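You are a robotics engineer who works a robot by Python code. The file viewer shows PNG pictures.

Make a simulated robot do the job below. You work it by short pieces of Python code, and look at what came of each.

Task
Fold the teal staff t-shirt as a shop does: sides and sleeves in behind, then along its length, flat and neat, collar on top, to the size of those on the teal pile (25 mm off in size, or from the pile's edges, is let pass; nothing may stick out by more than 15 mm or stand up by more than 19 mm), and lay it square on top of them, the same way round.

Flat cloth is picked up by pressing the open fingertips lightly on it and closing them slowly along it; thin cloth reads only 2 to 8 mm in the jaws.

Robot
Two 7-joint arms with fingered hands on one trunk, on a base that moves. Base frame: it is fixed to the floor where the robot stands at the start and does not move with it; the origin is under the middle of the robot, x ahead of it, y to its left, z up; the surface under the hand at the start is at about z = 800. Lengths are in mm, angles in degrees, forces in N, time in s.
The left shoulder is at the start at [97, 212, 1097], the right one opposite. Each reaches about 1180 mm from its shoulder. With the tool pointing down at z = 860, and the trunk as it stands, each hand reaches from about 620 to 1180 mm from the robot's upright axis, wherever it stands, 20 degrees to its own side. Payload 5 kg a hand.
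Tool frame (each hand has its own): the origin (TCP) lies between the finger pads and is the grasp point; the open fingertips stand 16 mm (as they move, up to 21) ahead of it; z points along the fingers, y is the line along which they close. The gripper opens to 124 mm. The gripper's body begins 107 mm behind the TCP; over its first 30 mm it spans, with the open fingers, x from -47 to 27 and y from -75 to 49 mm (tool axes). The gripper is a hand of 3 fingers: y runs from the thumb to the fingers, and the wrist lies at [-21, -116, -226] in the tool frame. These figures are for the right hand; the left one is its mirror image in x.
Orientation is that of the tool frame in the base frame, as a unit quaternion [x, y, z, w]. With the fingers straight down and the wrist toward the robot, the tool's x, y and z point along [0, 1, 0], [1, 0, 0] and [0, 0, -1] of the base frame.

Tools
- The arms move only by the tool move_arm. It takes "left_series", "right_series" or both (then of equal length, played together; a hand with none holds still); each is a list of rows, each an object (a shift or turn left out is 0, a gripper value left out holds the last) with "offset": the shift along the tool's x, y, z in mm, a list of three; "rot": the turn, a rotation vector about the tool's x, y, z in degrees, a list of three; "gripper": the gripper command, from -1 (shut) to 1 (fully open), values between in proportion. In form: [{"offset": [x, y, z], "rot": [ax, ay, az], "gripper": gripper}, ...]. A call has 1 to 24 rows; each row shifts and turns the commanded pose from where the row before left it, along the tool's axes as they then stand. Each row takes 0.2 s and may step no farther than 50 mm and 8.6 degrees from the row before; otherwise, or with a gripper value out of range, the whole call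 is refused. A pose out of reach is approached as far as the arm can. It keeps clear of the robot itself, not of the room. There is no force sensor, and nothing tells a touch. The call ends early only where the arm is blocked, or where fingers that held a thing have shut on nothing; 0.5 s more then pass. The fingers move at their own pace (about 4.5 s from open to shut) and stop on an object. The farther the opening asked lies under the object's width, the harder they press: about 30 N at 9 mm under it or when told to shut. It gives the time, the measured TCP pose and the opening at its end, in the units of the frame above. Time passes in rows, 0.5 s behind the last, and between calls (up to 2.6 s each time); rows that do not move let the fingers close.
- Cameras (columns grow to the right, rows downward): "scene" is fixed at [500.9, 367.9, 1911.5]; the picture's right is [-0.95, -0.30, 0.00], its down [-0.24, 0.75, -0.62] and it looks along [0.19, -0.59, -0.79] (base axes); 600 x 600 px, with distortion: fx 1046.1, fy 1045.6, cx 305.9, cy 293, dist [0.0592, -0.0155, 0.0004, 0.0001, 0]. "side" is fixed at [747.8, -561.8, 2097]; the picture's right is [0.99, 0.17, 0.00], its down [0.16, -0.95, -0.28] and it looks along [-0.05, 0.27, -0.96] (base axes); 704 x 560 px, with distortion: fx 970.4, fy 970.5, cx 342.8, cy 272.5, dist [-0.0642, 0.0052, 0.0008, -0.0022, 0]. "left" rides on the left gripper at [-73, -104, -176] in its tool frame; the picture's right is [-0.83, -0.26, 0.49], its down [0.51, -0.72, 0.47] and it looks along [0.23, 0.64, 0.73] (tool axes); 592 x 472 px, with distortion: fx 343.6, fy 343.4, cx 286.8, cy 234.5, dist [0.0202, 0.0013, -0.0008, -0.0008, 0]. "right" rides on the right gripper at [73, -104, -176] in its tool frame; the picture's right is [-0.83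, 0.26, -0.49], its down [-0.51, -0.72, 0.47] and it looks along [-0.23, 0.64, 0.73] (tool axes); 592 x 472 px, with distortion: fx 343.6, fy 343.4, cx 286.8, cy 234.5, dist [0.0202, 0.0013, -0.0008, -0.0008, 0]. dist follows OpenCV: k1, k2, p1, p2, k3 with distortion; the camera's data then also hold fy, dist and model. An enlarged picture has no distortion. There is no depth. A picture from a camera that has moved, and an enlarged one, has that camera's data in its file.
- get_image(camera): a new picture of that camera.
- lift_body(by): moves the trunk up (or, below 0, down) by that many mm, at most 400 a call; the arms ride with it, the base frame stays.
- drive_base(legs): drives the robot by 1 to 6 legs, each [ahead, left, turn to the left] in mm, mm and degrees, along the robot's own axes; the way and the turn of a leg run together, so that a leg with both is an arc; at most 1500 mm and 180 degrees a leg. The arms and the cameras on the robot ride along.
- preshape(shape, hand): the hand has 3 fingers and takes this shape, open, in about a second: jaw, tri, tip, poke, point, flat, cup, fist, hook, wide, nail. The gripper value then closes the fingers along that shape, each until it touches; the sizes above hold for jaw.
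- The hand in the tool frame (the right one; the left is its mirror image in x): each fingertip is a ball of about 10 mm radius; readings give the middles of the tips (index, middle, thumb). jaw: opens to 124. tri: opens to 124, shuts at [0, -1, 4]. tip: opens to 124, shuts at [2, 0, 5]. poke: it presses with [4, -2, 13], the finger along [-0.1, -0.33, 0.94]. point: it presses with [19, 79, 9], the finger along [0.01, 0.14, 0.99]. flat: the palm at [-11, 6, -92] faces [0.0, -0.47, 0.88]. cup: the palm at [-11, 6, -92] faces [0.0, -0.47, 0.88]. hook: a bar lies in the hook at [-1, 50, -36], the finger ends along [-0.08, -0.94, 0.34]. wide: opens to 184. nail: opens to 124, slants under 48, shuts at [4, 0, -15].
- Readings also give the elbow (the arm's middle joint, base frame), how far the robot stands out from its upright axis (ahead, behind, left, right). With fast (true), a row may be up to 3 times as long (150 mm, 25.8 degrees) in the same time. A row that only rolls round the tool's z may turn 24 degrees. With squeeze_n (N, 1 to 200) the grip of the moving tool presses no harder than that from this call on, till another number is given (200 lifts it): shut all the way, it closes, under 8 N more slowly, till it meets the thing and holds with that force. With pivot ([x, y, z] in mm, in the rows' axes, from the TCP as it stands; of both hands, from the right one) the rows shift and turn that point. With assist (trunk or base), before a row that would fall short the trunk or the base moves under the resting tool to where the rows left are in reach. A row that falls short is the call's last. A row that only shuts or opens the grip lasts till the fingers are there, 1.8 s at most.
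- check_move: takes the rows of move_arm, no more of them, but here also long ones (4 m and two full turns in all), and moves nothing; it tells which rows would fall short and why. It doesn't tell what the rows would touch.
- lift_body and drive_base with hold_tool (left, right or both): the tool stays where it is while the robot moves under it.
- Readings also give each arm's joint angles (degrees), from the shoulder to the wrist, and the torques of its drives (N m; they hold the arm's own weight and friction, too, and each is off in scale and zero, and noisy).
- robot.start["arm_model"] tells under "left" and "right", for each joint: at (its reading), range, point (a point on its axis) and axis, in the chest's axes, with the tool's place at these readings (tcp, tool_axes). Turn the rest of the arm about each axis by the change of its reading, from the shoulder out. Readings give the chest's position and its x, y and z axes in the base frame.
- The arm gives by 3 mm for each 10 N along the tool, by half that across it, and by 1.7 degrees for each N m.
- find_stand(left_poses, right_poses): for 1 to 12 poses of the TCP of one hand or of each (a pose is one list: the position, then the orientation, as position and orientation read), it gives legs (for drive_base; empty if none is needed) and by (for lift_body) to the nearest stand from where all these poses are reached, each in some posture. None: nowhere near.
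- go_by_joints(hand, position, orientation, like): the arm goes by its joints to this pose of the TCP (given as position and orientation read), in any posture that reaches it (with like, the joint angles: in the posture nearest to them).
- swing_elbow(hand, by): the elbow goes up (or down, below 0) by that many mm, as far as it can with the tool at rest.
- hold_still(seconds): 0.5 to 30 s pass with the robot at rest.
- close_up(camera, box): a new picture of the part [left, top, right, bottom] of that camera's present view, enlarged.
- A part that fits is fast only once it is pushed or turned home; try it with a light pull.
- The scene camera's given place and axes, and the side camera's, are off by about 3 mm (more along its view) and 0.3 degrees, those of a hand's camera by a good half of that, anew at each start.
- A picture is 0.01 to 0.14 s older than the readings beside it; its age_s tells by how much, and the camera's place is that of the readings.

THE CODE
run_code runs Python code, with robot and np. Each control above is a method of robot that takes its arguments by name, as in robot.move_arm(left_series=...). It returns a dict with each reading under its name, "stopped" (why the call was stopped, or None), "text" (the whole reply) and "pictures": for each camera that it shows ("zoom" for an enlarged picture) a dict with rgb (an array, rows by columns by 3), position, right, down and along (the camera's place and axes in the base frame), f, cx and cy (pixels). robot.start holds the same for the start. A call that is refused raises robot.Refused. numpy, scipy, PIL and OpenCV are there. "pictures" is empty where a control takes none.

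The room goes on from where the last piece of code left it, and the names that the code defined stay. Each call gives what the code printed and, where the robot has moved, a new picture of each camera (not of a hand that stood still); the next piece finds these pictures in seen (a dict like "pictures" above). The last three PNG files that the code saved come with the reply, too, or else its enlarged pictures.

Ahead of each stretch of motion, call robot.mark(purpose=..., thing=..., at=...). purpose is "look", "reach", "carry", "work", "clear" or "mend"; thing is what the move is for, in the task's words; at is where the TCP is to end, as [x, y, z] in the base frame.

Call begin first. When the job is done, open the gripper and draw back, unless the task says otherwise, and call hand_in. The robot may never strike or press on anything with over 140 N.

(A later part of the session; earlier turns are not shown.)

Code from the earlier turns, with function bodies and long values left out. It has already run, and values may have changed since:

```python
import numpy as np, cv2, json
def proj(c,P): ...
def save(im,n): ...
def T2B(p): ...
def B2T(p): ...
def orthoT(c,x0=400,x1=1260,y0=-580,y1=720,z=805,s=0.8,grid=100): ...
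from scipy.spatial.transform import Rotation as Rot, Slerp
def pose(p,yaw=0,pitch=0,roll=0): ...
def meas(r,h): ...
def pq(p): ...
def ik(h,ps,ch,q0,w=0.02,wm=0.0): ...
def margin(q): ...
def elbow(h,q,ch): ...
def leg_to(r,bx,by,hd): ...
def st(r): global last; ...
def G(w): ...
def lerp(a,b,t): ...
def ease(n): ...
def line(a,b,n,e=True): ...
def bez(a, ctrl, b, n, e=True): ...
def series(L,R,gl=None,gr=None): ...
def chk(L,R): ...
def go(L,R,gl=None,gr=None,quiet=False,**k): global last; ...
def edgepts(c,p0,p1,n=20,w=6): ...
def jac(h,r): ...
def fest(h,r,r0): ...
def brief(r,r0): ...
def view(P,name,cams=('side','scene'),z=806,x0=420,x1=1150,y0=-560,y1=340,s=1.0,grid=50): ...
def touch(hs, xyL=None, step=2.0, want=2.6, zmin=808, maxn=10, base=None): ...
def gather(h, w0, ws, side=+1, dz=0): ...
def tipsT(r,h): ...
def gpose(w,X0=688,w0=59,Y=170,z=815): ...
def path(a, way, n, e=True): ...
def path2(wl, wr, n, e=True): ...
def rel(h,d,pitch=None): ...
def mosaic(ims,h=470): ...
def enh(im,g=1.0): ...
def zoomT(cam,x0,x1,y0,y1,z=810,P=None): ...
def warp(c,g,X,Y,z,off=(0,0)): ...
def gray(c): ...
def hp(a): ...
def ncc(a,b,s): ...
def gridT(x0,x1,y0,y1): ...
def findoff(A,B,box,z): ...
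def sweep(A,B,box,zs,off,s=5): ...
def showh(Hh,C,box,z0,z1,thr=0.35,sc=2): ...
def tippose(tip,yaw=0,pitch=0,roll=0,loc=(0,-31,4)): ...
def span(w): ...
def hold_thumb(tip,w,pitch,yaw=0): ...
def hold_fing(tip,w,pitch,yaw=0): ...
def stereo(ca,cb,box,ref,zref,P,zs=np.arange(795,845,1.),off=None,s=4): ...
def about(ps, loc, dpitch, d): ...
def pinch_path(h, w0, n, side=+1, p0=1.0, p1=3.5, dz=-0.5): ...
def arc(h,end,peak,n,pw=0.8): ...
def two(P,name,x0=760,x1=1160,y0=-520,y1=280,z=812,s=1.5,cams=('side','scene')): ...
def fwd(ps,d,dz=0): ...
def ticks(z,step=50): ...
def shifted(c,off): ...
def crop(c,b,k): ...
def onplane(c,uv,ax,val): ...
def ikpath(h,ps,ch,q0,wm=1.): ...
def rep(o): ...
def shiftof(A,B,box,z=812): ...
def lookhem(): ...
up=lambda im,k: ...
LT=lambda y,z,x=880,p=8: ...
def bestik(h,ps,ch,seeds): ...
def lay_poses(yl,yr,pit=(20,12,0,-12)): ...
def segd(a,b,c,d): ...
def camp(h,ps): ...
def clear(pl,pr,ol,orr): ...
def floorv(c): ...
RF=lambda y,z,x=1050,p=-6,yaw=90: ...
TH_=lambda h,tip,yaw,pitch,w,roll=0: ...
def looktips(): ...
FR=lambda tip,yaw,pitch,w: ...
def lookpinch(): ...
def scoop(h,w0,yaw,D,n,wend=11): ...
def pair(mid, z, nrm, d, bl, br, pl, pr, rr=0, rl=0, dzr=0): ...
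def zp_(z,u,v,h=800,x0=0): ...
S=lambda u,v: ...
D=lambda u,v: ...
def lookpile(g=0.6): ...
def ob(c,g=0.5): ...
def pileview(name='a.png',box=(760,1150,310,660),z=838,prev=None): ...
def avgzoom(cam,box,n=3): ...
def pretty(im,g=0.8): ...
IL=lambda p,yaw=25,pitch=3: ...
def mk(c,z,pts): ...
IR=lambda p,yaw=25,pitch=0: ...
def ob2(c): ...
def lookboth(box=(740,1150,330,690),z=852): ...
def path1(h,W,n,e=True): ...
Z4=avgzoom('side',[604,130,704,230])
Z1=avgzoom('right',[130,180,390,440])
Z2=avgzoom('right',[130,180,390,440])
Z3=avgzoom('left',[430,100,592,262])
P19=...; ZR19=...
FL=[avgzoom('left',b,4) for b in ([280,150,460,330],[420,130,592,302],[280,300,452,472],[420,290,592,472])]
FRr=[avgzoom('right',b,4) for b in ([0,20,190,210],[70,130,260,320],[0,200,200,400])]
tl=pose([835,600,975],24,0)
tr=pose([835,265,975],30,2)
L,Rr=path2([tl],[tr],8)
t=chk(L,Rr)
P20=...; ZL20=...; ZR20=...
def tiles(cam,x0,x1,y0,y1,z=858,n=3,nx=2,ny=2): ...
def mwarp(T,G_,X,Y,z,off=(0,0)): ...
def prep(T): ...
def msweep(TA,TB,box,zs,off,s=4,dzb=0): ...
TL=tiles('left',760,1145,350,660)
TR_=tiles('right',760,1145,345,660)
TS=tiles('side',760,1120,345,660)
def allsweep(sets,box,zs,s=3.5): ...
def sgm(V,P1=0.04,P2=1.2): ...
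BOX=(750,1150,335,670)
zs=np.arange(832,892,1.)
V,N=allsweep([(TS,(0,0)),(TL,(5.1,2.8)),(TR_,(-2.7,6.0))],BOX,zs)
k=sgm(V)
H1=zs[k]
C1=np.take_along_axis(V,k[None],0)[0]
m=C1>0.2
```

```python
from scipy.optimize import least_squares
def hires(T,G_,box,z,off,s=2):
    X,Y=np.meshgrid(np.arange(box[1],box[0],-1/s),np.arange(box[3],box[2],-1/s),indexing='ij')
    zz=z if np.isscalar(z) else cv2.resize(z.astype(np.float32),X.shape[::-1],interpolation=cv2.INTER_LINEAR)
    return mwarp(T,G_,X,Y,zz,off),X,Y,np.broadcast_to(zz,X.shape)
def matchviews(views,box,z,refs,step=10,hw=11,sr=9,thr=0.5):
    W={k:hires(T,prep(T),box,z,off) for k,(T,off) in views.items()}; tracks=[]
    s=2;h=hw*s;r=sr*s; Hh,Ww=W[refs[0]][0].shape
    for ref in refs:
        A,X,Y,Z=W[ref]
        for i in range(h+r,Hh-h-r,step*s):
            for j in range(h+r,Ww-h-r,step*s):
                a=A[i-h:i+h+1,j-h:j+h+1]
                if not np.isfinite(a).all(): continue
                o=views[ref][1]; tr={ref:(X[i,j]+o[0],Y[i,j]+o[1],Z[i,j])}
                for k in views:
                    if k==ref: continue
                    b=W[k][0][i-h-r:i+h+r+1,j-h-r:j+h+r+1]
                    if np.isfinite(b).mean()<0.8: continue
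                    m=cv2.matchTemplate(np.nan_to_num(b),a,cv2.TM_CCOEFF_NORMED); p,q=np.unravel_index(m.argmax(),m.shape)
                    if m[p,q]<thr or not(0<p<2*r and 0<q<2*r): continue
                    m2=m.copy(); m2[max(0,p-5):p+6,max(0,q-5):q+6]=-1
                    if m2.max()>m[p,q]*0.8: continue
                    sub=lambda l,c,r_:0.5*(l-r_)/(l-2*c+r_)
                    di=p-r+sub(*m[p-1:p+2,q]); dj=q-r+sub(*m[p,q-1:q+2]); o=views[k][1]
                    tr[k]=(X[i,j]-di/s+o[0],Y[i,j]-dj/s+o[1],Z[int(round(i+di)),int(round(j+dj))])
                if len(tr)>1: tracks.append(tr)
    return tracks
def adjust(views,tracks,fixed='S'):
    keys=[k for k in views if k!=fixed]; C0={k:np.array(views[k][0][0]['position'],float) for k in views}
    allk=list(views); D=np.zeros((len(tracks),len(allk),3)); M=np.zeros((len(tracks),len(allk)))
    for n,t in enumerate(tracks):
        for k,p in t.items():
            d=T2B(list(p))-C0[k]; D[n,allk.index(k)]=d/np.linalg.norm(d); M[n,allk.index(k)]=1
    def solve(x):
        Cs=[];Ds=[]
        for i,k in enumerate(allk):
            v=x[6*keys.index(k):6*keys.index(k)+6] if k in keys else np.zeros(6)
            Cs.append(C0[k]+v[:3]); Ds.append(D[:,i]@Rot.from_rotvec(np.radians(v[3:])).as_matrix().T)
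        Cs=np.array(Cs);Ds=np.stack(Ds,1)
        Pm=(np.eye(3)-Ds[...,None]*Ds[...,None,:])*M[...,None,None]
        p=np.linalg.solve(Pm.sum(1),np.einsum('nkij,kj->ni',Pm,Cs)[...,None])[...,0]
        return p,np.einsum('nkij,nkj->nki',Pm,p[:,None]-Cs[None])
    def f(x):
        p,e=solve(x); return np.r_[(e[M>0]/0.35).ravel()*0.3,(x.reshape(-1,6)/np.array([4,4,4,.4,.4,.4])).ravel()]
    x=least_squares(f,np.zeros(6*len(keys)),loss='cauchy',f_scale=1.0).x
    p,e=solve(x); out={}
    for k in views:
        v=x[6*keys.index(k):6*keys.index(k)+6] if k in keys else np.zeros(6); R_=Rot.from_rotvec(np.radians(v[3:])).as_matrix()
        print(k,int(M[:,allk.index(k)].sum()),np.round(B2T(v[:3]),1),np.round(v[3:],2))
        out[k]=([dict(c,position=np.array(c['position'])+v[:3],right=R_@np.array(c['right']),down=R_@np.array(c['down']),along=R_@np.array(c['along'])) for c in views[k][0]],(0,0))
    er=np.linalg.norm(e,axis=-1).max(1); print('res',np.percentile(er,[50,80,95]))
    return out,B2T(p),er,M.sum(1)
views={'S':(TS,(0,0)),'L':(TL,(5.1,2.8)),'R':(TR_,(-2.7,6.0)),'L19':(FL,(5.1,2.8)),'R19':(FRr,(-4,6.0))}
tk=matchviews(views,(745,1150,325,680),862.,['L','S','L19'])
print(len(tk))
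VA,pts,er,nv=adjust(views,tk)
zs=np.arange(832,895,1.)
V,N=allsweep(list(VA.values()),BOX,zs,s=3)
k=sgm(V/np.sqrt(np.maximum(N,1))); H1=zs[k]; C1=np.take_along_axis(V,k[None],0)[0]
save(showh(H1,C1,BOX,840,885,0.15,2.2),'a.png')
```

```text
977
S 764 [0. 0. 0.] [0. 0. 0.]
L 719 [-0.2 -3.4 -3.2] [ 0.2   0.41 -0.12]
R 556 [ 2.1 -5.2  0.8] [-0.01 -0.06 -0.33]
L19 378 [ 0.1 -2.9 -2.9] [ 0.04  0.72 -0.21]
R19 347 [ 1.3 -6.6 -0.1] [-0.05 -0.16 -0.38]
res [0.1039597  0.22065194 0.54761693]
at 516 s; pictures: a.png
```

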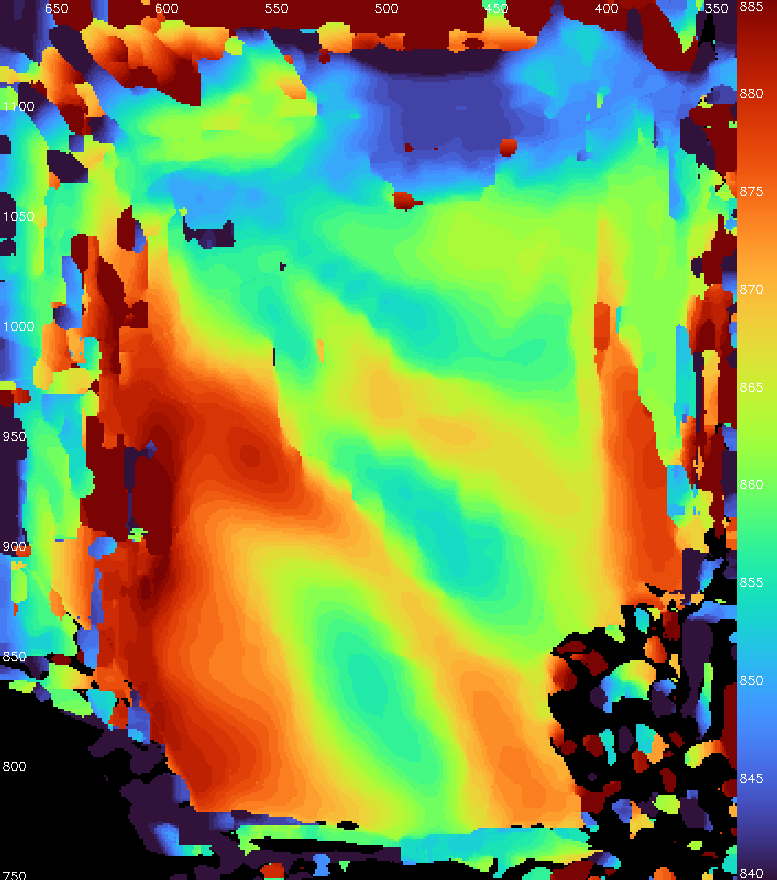

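```python
import matplotlib
def sections(H,C,box,xs,name,thr=0.15):
    im=np.full((len(xs)*130,1100,3),255,np.uint8)
    for n,x in enumerate(xs):
        i=int(box[1]-x); y0=n*130+125
        for z in (840,850,860,870,880,890):
            cv2.line(im,(0,y0-(z-838)*2),(1100,y0-(z-838)*2),(220,220,220),1); cv2.putText(im,str(z),(1060,y0-(z-838)*2),0,.35,(0,0,0),1)
        for y in range(350,671,25):
            cv2.line(im,(int((box[3]-y)*3),y0),(int((box[3]-y)*3),y0-110),(230,230,230),1); cv2.putText(im,str(y),(int((box[3]-y)*3),y0),0,.35,(0,0,0),1)
        for j in range(H.shape[1]):
            if C[i,j]>thr: cv2.circle(im,(j*3,int(y0-(H[i,j]-838)*2)),1,(0,90,120),-1)
        cv2.putText(im,'X=%d'%x,(1000,y0-115),0,.45,(200,0,0),1)
    save(im,name)
sections(H1,C1,BOX,[1085,1030,980,940,900,860,820,790],'a.png')
Z1=avgzoom('left',[285,120,420,300],4); Z2=avgzoom('left',[285,270,420,450],4)
save(mosaic([pretty(Z1['rgb']),pretty(Z2['rgb'])],700),'b.png')
Z3=avgzoom('right',[30,190,200,320],4); Z4=avgzoom('right',[170,130,330,260],4)
save(mosaic([pretty(Z3['rgb']),pretty(Z4['rgb'])],700),'c.png')
```

```text
Traceback (most recent call last):
  File "code190", line 1, in <module>
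    import matplotlib
ModuleNotFoundError: No module named 'matplotlib'
at 516 s; pictures: none, as the robot has not moved
```

```python
def sections(H,C,box,xs,name,thr=0.15):
    im=np.full((len(xs)*130,1100,3),255,np.uint8)
    for n,x in enumerate(xs):
        i=int(box[1]-x); y0=n*130+125
        for z in (840,850,860,870,880,890):
            cv2.line(im,(0,y0-(z-838)*2),(1100,y0-(z-838)*2),(220,220,220),1); cv2.putText(im,str(z),(1060,y0-(z-838)*2),0,.35,(0,0,0),1)
        for y in range(350,671,25):
            cv2.line(im,(int((box[3]-y)*3),y0),(int((box[3]-y)*3),y0-110),(230,230,230),1); cv2.putText(im,str(y),(int((box[3]-y)*3),y0),0,.35,(0,0,0),1)
        for j in range(H.shape[1]):
            if C[i,j]>thr: cv2.circle(im,(j*3,int(y0-(H[i,j]-838)*2)),1,(0,90,120),-1)
        cv2.putText(im,'X=%d'%x,(1000,y0-115),0,.45,(200,0,0),1)
    save(im,name)
sections(H1,C1,BOX,[1085,1030,980,940,900,860,820,790],'a.png')
Z1=avgzoom('left',[285,120,420,300],4); Z2=avgzoom('left',[285,270,420,450],4)
save(mosaic([pretty(Z1['rgb']),pretty(Z2['rgb'])],700),'b.png')
Z3=avgzoom('right',[30,190,200,320],4); Z4=avgzoom('right',[170,130,330,260],4)
save(mosaic([pretty(Z3['rgb']),pretty(Z4['rgb'])],700),'c.png')
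```

```text
at 516 s; pictures: a.png, b.png, c.png
```

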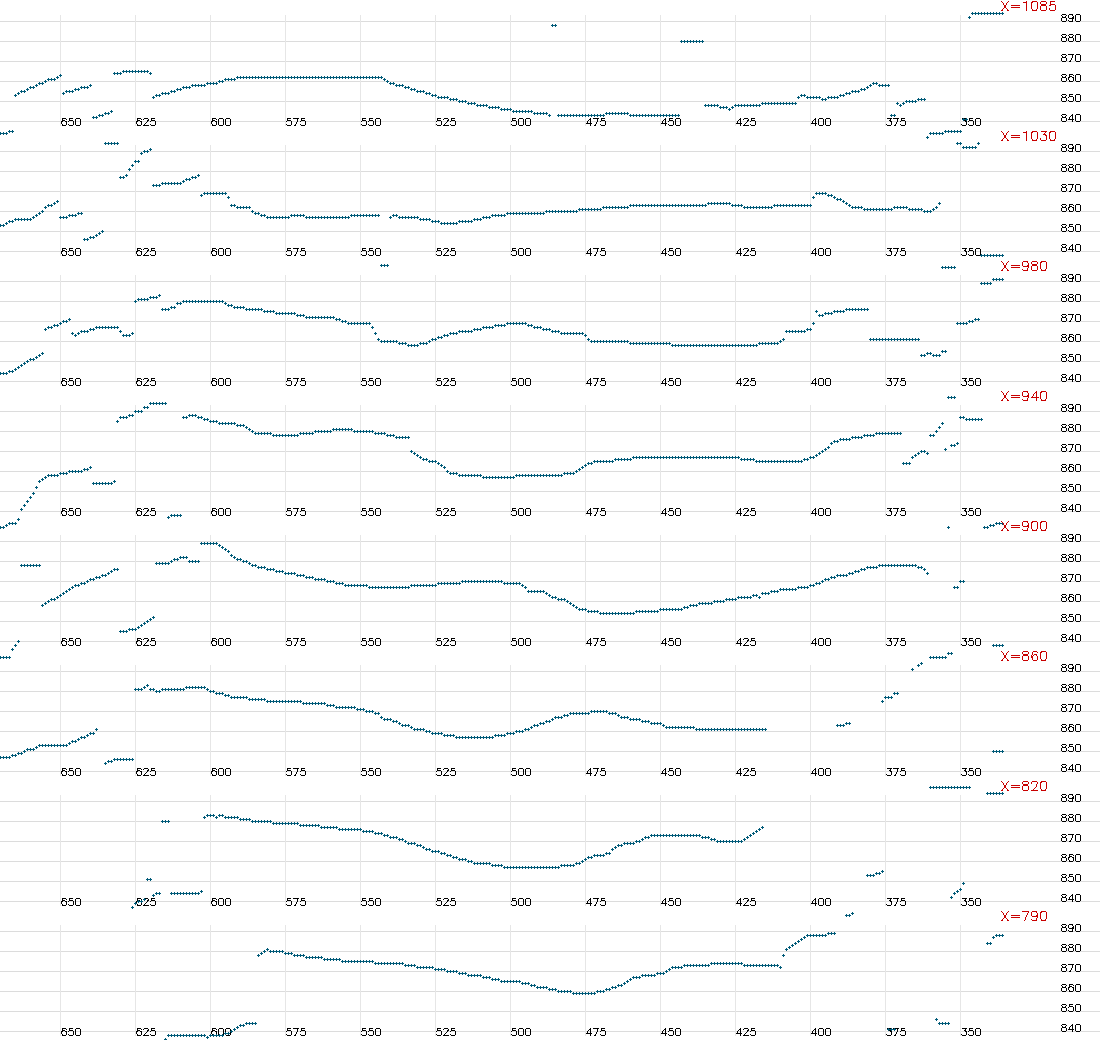

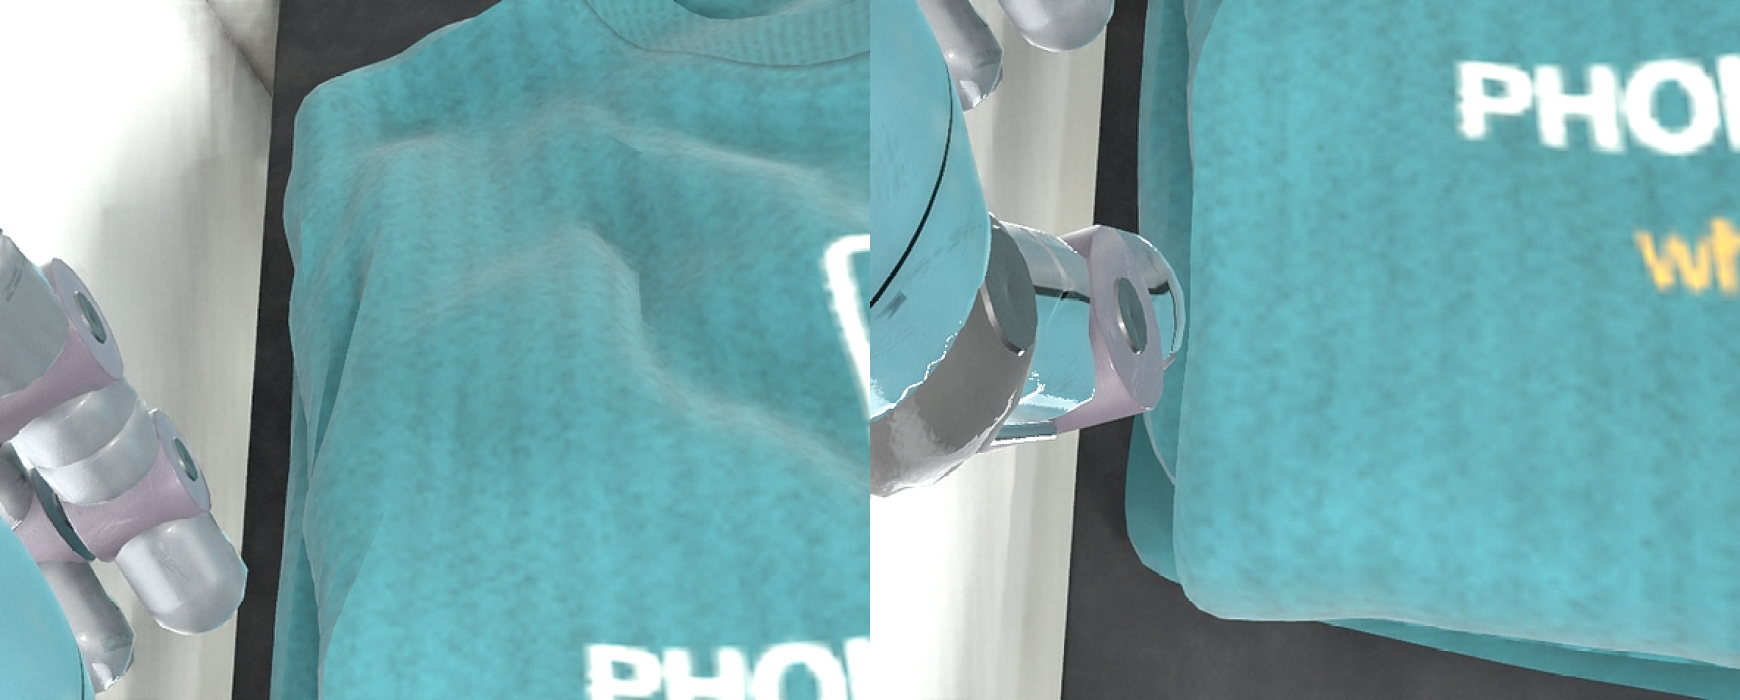

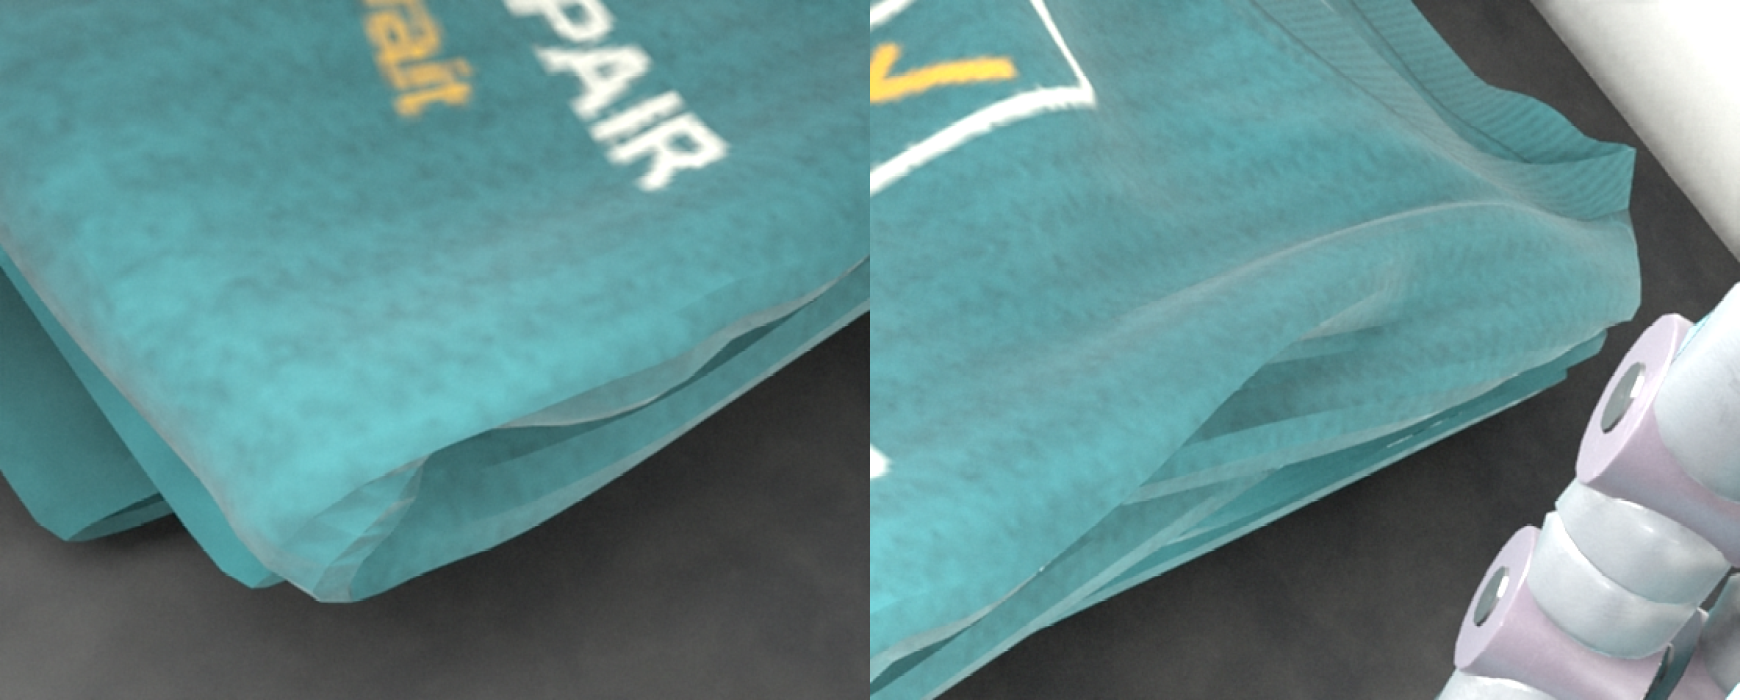

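```python
TL2=[avgzoom('left',b,5) for b in ([290,170,390,270],[290,250,390,350],[290,330,390,440])]
TS2=[avgzoom('side',b,5) for b in ([600,0,704,70],[540,0,640,70])]
TR2=[avgzoom('right',b,5) for b in ([0,15,100,115],[80,15,200,115],[40,200,160,315],[140,170,260,280])]
def corr(T,key):
    a=views[key][0][0]; b=VA[key][0][0]
    R_=np.stack([b['right'],b['down'],b['along']],1)@np.linalg.inv(np.stack([a['right'],a['down'],a['along']],1)); d=np.array(b['position'])-np.array(a['position'])
    return [dict(c,position=np.array(c['position'])+d,right=R_@np.array(c['right']),down=R_@np.array(c['down']),along=R_@np.array(c['along'])) for c in T]
TL2=corr(TL2,'L'); TR2=corr(TR2,'R')
bx=(760,1110,560,660); zs=np.arange(840,902,1.)
V,N=allsweep([(TS2,(0,0)),(TL2,(0,0)),(TR2[:2],(0,0)),VA['L19'],VA['R19']],bx,zs,s=3)
k=sgm(V/np.sqrt(np.maximum(N,1)),0.06,2.5); H2=zs[k]; C2=np.take_along_axis(V,k[None],0)[0]
a=showh(H2,C2,bx,845,895,0.1,2.6)
bx2=(760,1110,335,435)
V,N=allsweep([VA['S'],([dict(P19['zoom'],rgb=P19['zoom']['rgb'].astype(float))],(0,0)),(TR2[2:],(0,0)),VA['R19'],VA['L']],bx2,zs,s=3)
k=sgm(V/np.sqrt(np.maximum(N,1)),0.06,2.5); H3=zs[k]; C3=np.take_along_axis(V,k[None],0)[0]
V,N=allsweep([([dict(P19['zoom'],rgb=P19['zoom']['rgb'].astype(float))],(0,0)),(TR2[2:],(0,0))],bx2,zs,s=3)
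k=sgm(V,0.06,2.5); H4=zs[k]; C4=np.take_along_axis(V,k[None],0)[0]
save(np.hstack([a,showh(H3,C3,bx2,845,895,0.1,2.6),showh(H4,C4,bx2,845,895,0.05,2.6)]),'a.png')
ZLc=corr([ZL20],'L')[0]; ZRc=corr([ZR20],'R')[0]
save(np.hstack([orthoT(dict(c,rgb=pretty(c['rgb'])),760,1110,560,680,882,2.6,25) for c in (ZLc,ZRc,corr([ZR19],'R19')[0],P20['zoom'])]),'b.png')
```

```text
at 516 s; pictures: a.png, b.png
```

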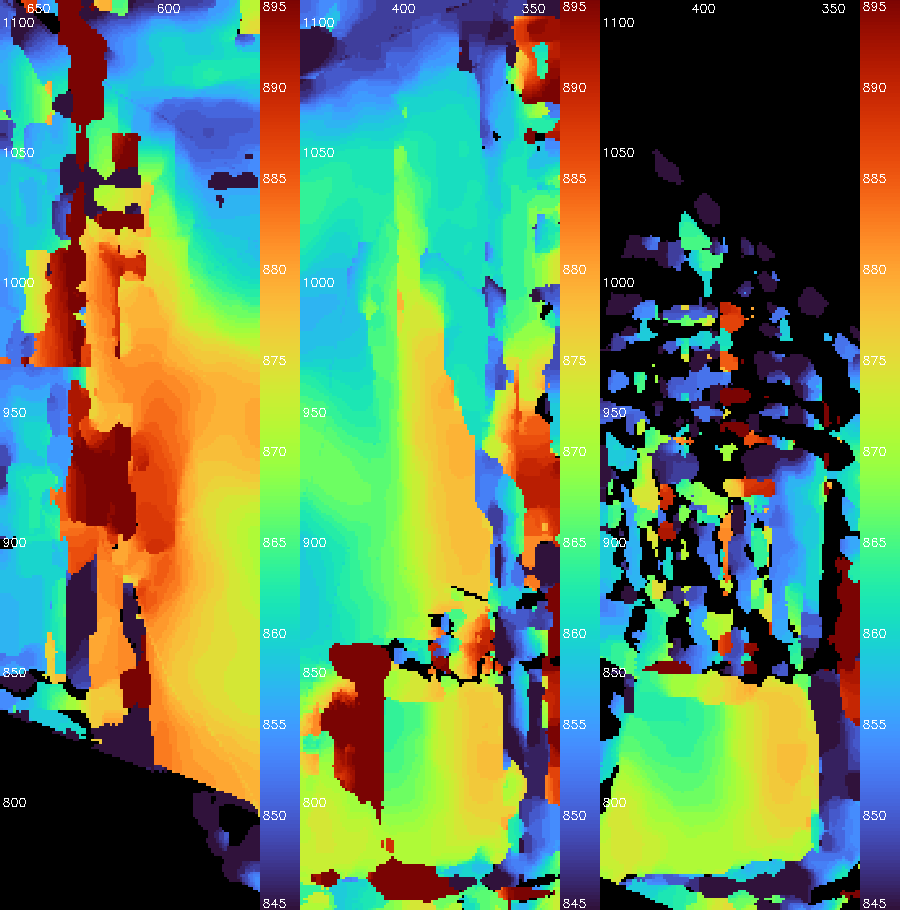

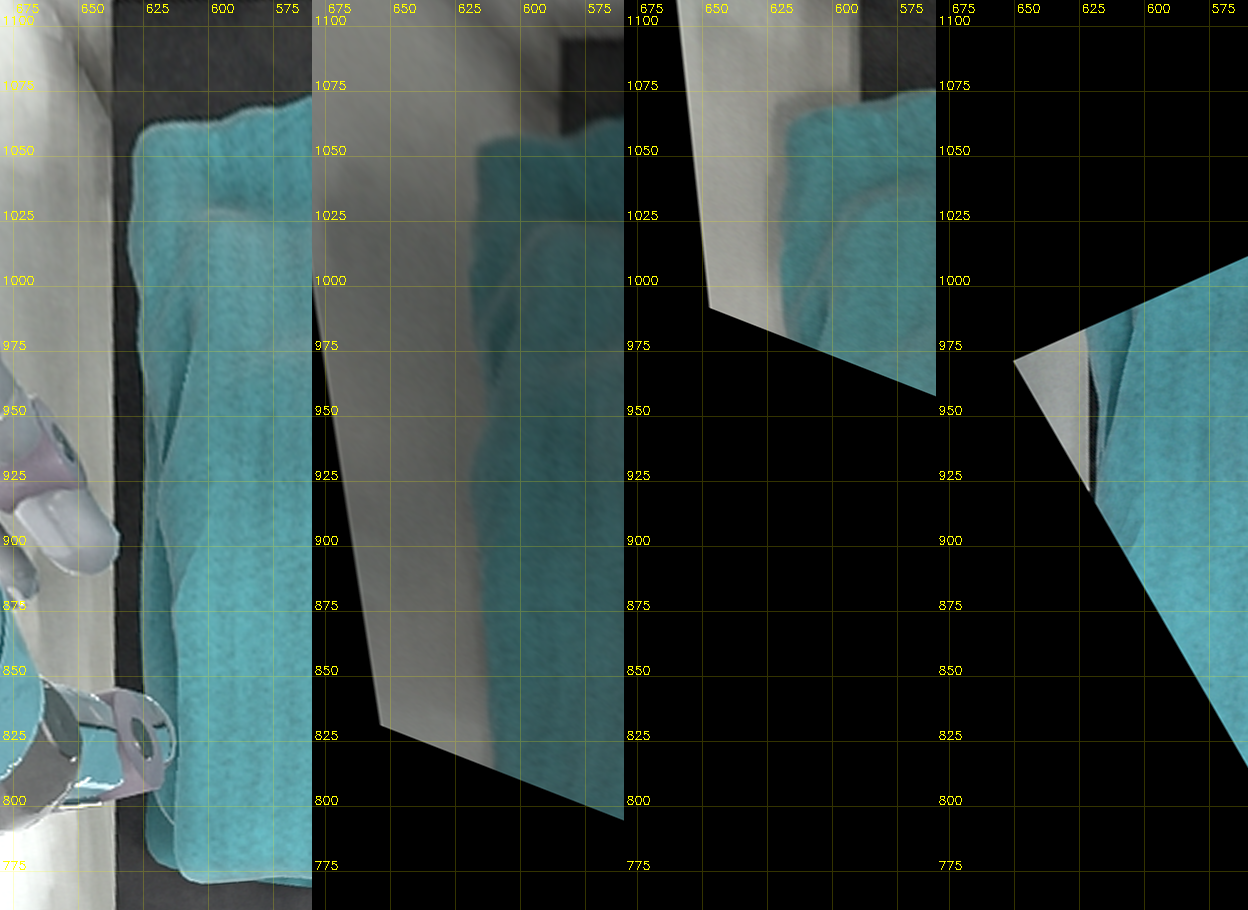

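```python
robot.mark(purpose='reach',thing='teal staff t-shirt, smooth the side bands',at=np.round(IL((925,556,866))[0]).tolist())
for h in ('left','right'):
    r=robot.preshape(shape='point',hand=h); last=r
print(last['left_fingertips'],last['right_fingertips'])
L,Rr=path2([IL((925,560,915),25,3),IL((925,556,867),25,3)],[IR((925,415,915),38,0),IR((925,428,864),40,0)],10)
t=chk(L,Rr)
if 'every row' in t:
    r=go(L,Rr); rfree=r
    print(tipsT(last,'left'));print(tipsT(last,'right'))
    P21=lookpile()
```

```text
[[-19.1, 77.1, 0.1], [14.6, -8.8, -70.0], [-23.2, 36.9, -33.3]] [[18.6, 79.3, -1.1], [-13.3, -8.9, -66.8], [24.7, 38.8, -31.0]]
every row is in reach
left fingertips at the last pose, as now bent (base frame): [[1058.0, 202.0, 867.0], [967.0, 228.0, 933.0], [1017.0, 195.0, 898.0]]
right fingertips at the last pose, as now bent (base frame): [[1019.0, 82.0, 864.0], [946.0, 22.0, 930.0], [979.0, 73.0, 895.0]]
t 522.7 stopped None base [183.0, -108.0] 18.8 chest z 1106.3
  left [845.5, 540.3, 863.5] ypr [25.0, -3.0, -0.0] w 118.9 q [139.0, 65.0, -109.0, 102.0, 63.0, -55.0, 53.0]
     tips [[-18.5, 76.2, 0.1], [14.6, -8.8, -70.0], [-23.2, 36.9, -33.3]] tq [30.63, -5.9, 23.45, -5.3, -0.37, 1.44, -0.75]
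  right [878.8, 362.8, 863.9] ypr [40.2, 0.1, 0.1] w 118.9 q [125.0, 10.0, -90.0, 88.0, 58.0, -70.0, 62.0]
     tips [[18.8, 76.8, -0.1], [-14.1, -9.3, -68.8], [22.4, 36.9, -33.0]] tq [51.74, -1.65, 11.32, 0.87, -1.53, 0.55, 0.27]
  lag {'left': [-0.1, -0.1, 0.3], 'right': [0.4, -1.1, -0.6]}
[[922.3 555.7 867.4]
 [828.1 548.3 932.9]
 [887.2 534.1 898.7]]
[[925.4 426.6 863.9]
 [880.9 345.9 932.7]
 [892.6 403.7 896.9]]
at 523 s; pictures: scene, right, left, side, a.png, b.png
```

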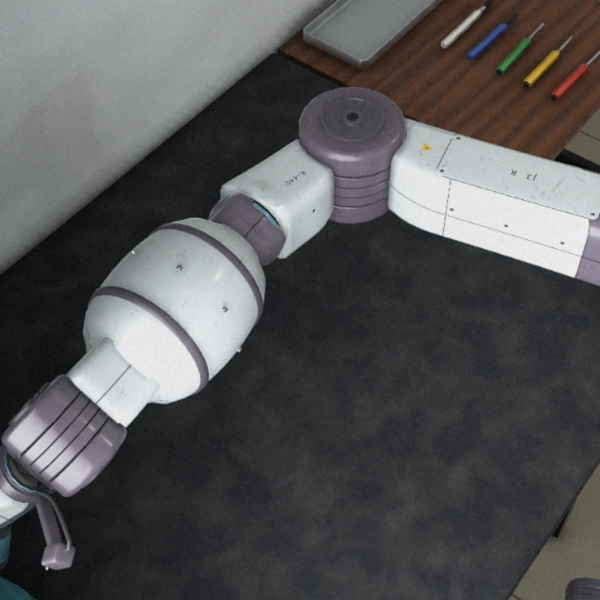

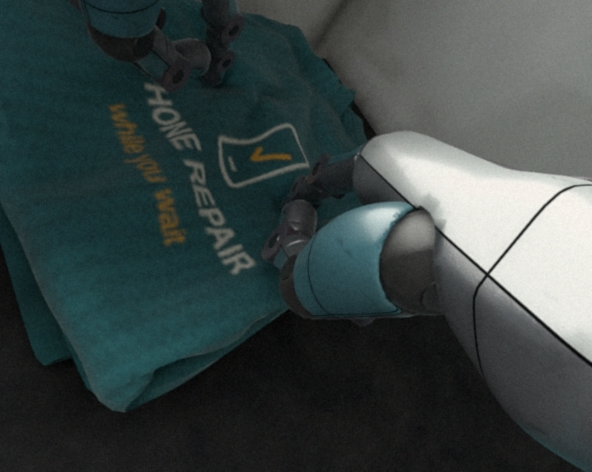

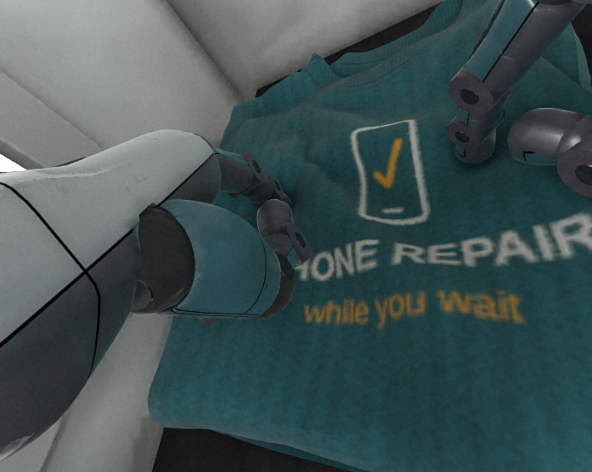

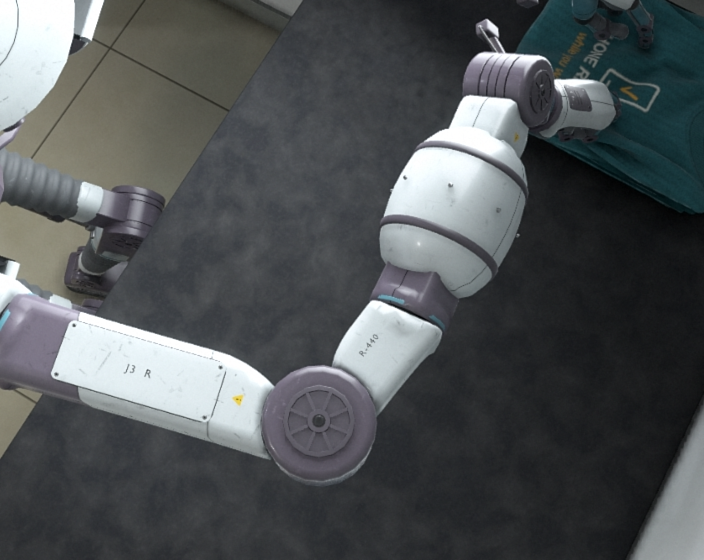

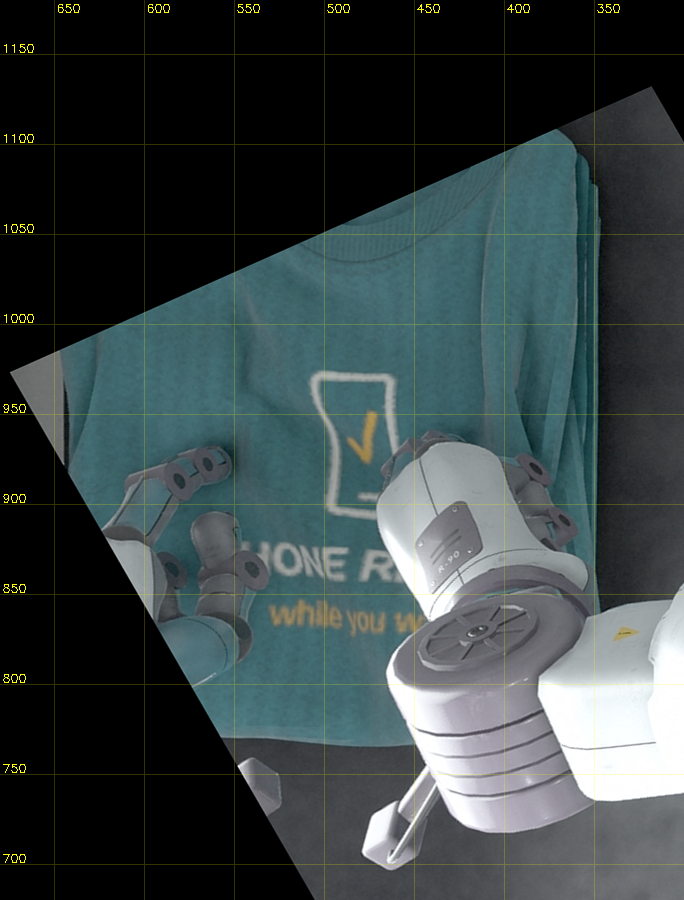

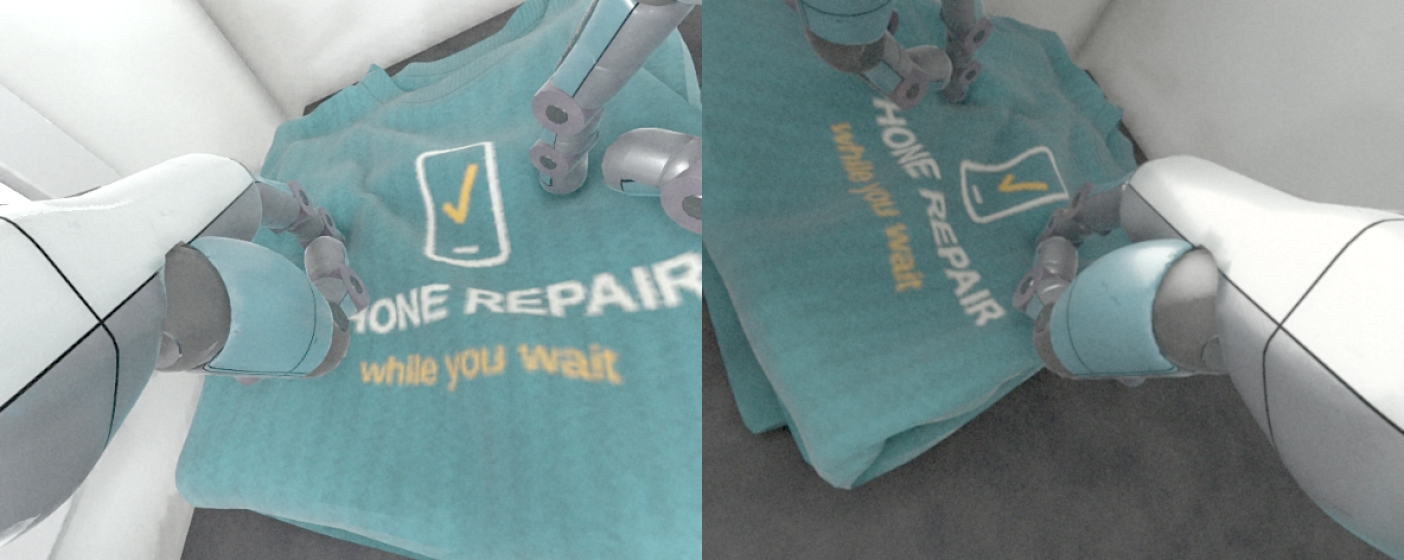

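```python
robot.mark(purpose='work',thing='teal staff t-shirt, smooth the side bands',at=np.round(IL((923,622,866))[0]).tolist())
L,Rr=path2([IL((923,622,866),25,3)],[IR((921,376,863.5),40,0)],10)
t=chk(L,Rr)
if 'every row' in t:
    r=go(L,Rr)
    print(tipsT(last,'left')[0],tipsT(last,'right')[0],[np.round(fest(h,last,rfree),1) for h in ('left','right')],B2T(np.array(last['left_elbow'])))
    P22=lookpile()
```

```text
every row is in reach
left fingertips at the last pose, as now bent (base frame): [[1078.0, 266.0, 868.0], [988.0, 290.0, 932.0], [1037.0, 257.0, 897.0]]
right fingertips at the last pose, as now bent (base frame): [[995.0, 34.0, 863.0], [925.0, -27.0, 932.0], [956.0, 24.0, 896.0]]
t 525.3 stopped None base [183.0, -108.0] 18.8 chest z 1105.4
  left [843.0, 605.9, 862.7] ypr [24.8, -3.0, -0.0] w 118.9 q [139.0, 67.0, -109.0, 95.0, 68.0, -51.0, 44.0]
     tips [[-18.3, 77.2, -1.1], [14.6, -8.8, -70.0], [-23.2, 36.9, -33.3]] tq [27.68, -4.84, 21.39, -6.62, -0.42, 1.38, -0.14]
  right [875.3, 310.9, 863.1] ypr [40.2, 0.1, 0.1] w 118.9 q [125.0, 17.0, -90.0, 96.0, 57.0, -71.0, 63.0]
     tips [[18.1, 76.9, -0.2], [-14.1, -9.3, -68.8], [22.4, 36.9, -33.0]] tq [50.91, 0.19, 13.47, 0.37, -1.4, 0.46, 0.36]
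  lag {'left': [-0.6, -0.5, 0.5], 'right': [0.9, -1.0, -0.9]}
[920.6 621.6 867.8] [922.4 374.3 863.2] [array([-2.7, -1.9,  4.6]), array([-0.1,  1. , -0.8])] [ 279.09021962  597.09484951 1133.        ]
at 526 s; pictures: scene, right, left, side, a.png, b.png
```

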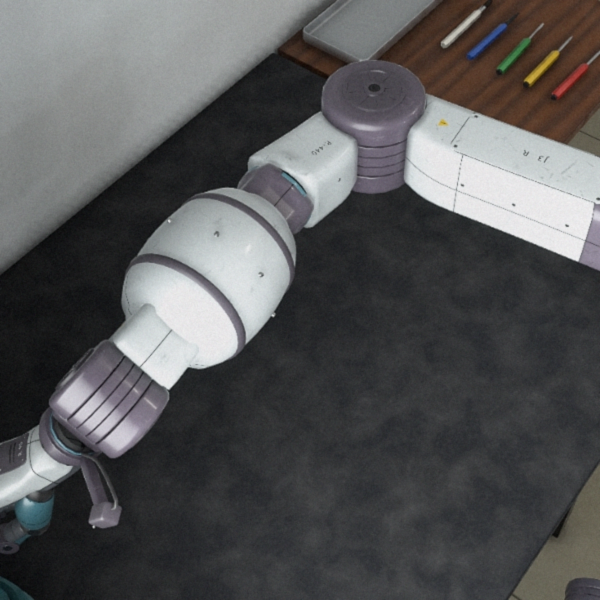

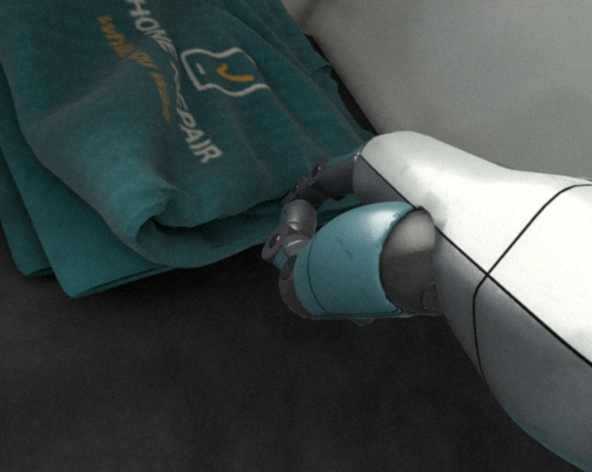

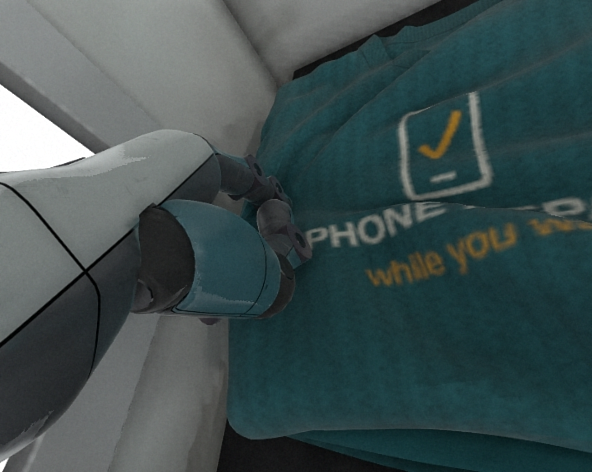

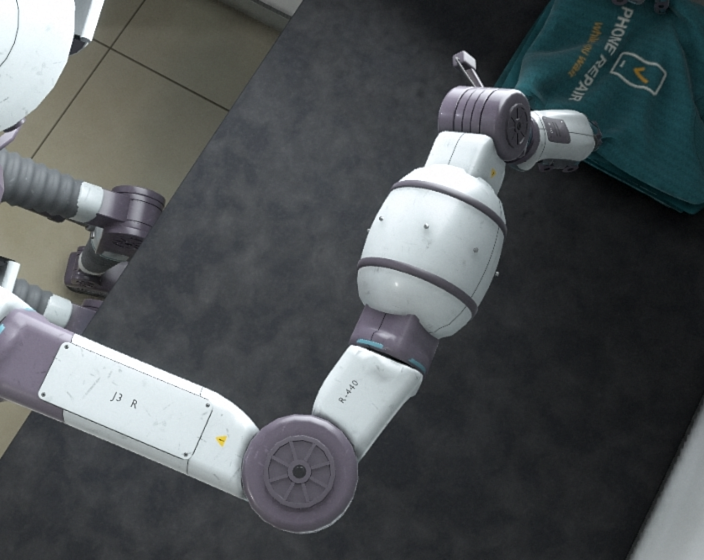

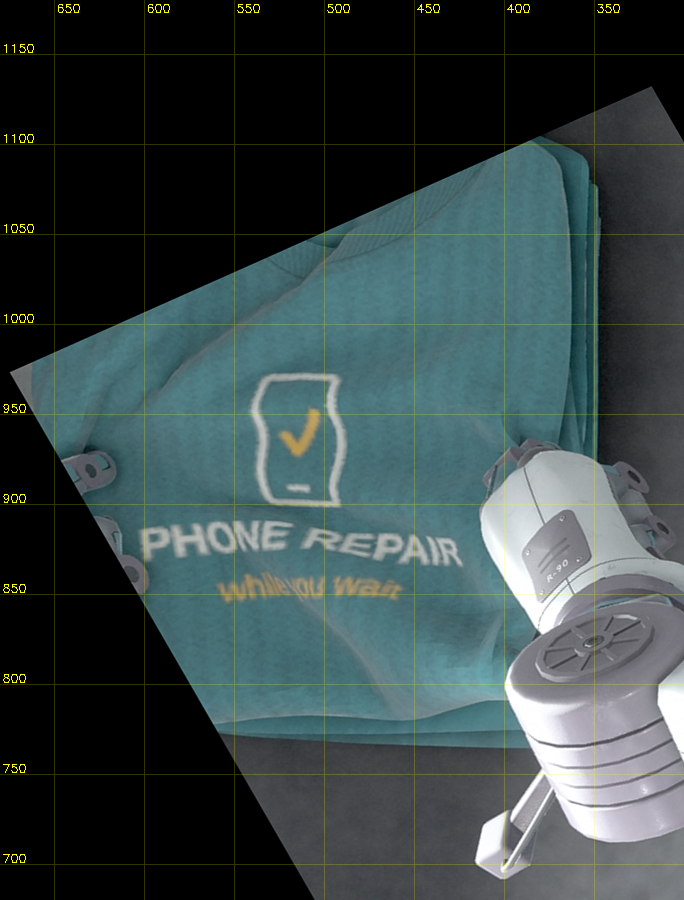

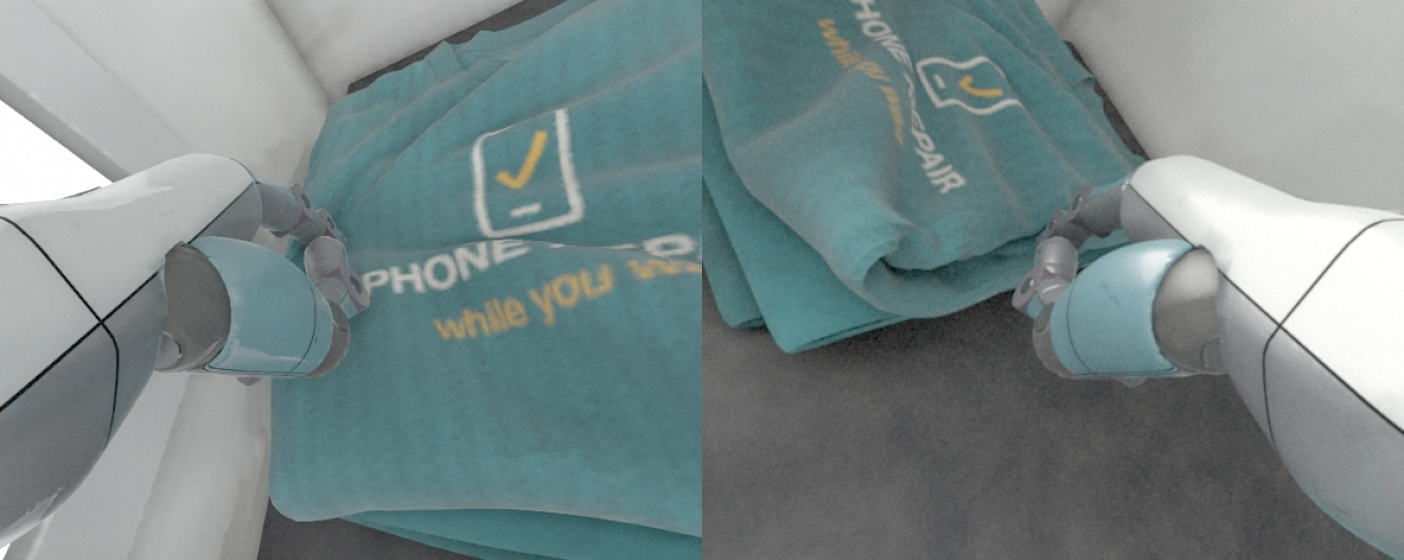

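```python
ZL22=avgzoom('left',[190,0,592,472]); ZR22=avgzoom('right',[0,0,390,330])
save(mosaic([pretty(ZL22['rgb']),pretty(ZR22['rgb'])],720),'b.png')
save(np.hstack([orthoT(dict(c,rgb=pretty(c['rgb'])),730,1160,310,700,860,2.2,25) for c in (ZL22,ZR22)]),'c.png')
print([np.round(B2T(np.array(c['position']))) for c in (ZL22,ZR22)])
```

```text
[array([ 770.,  492., 1034.]), array([ 749.,  299., 1040.])]
at 526 s; pictures: b.png, c.png
```

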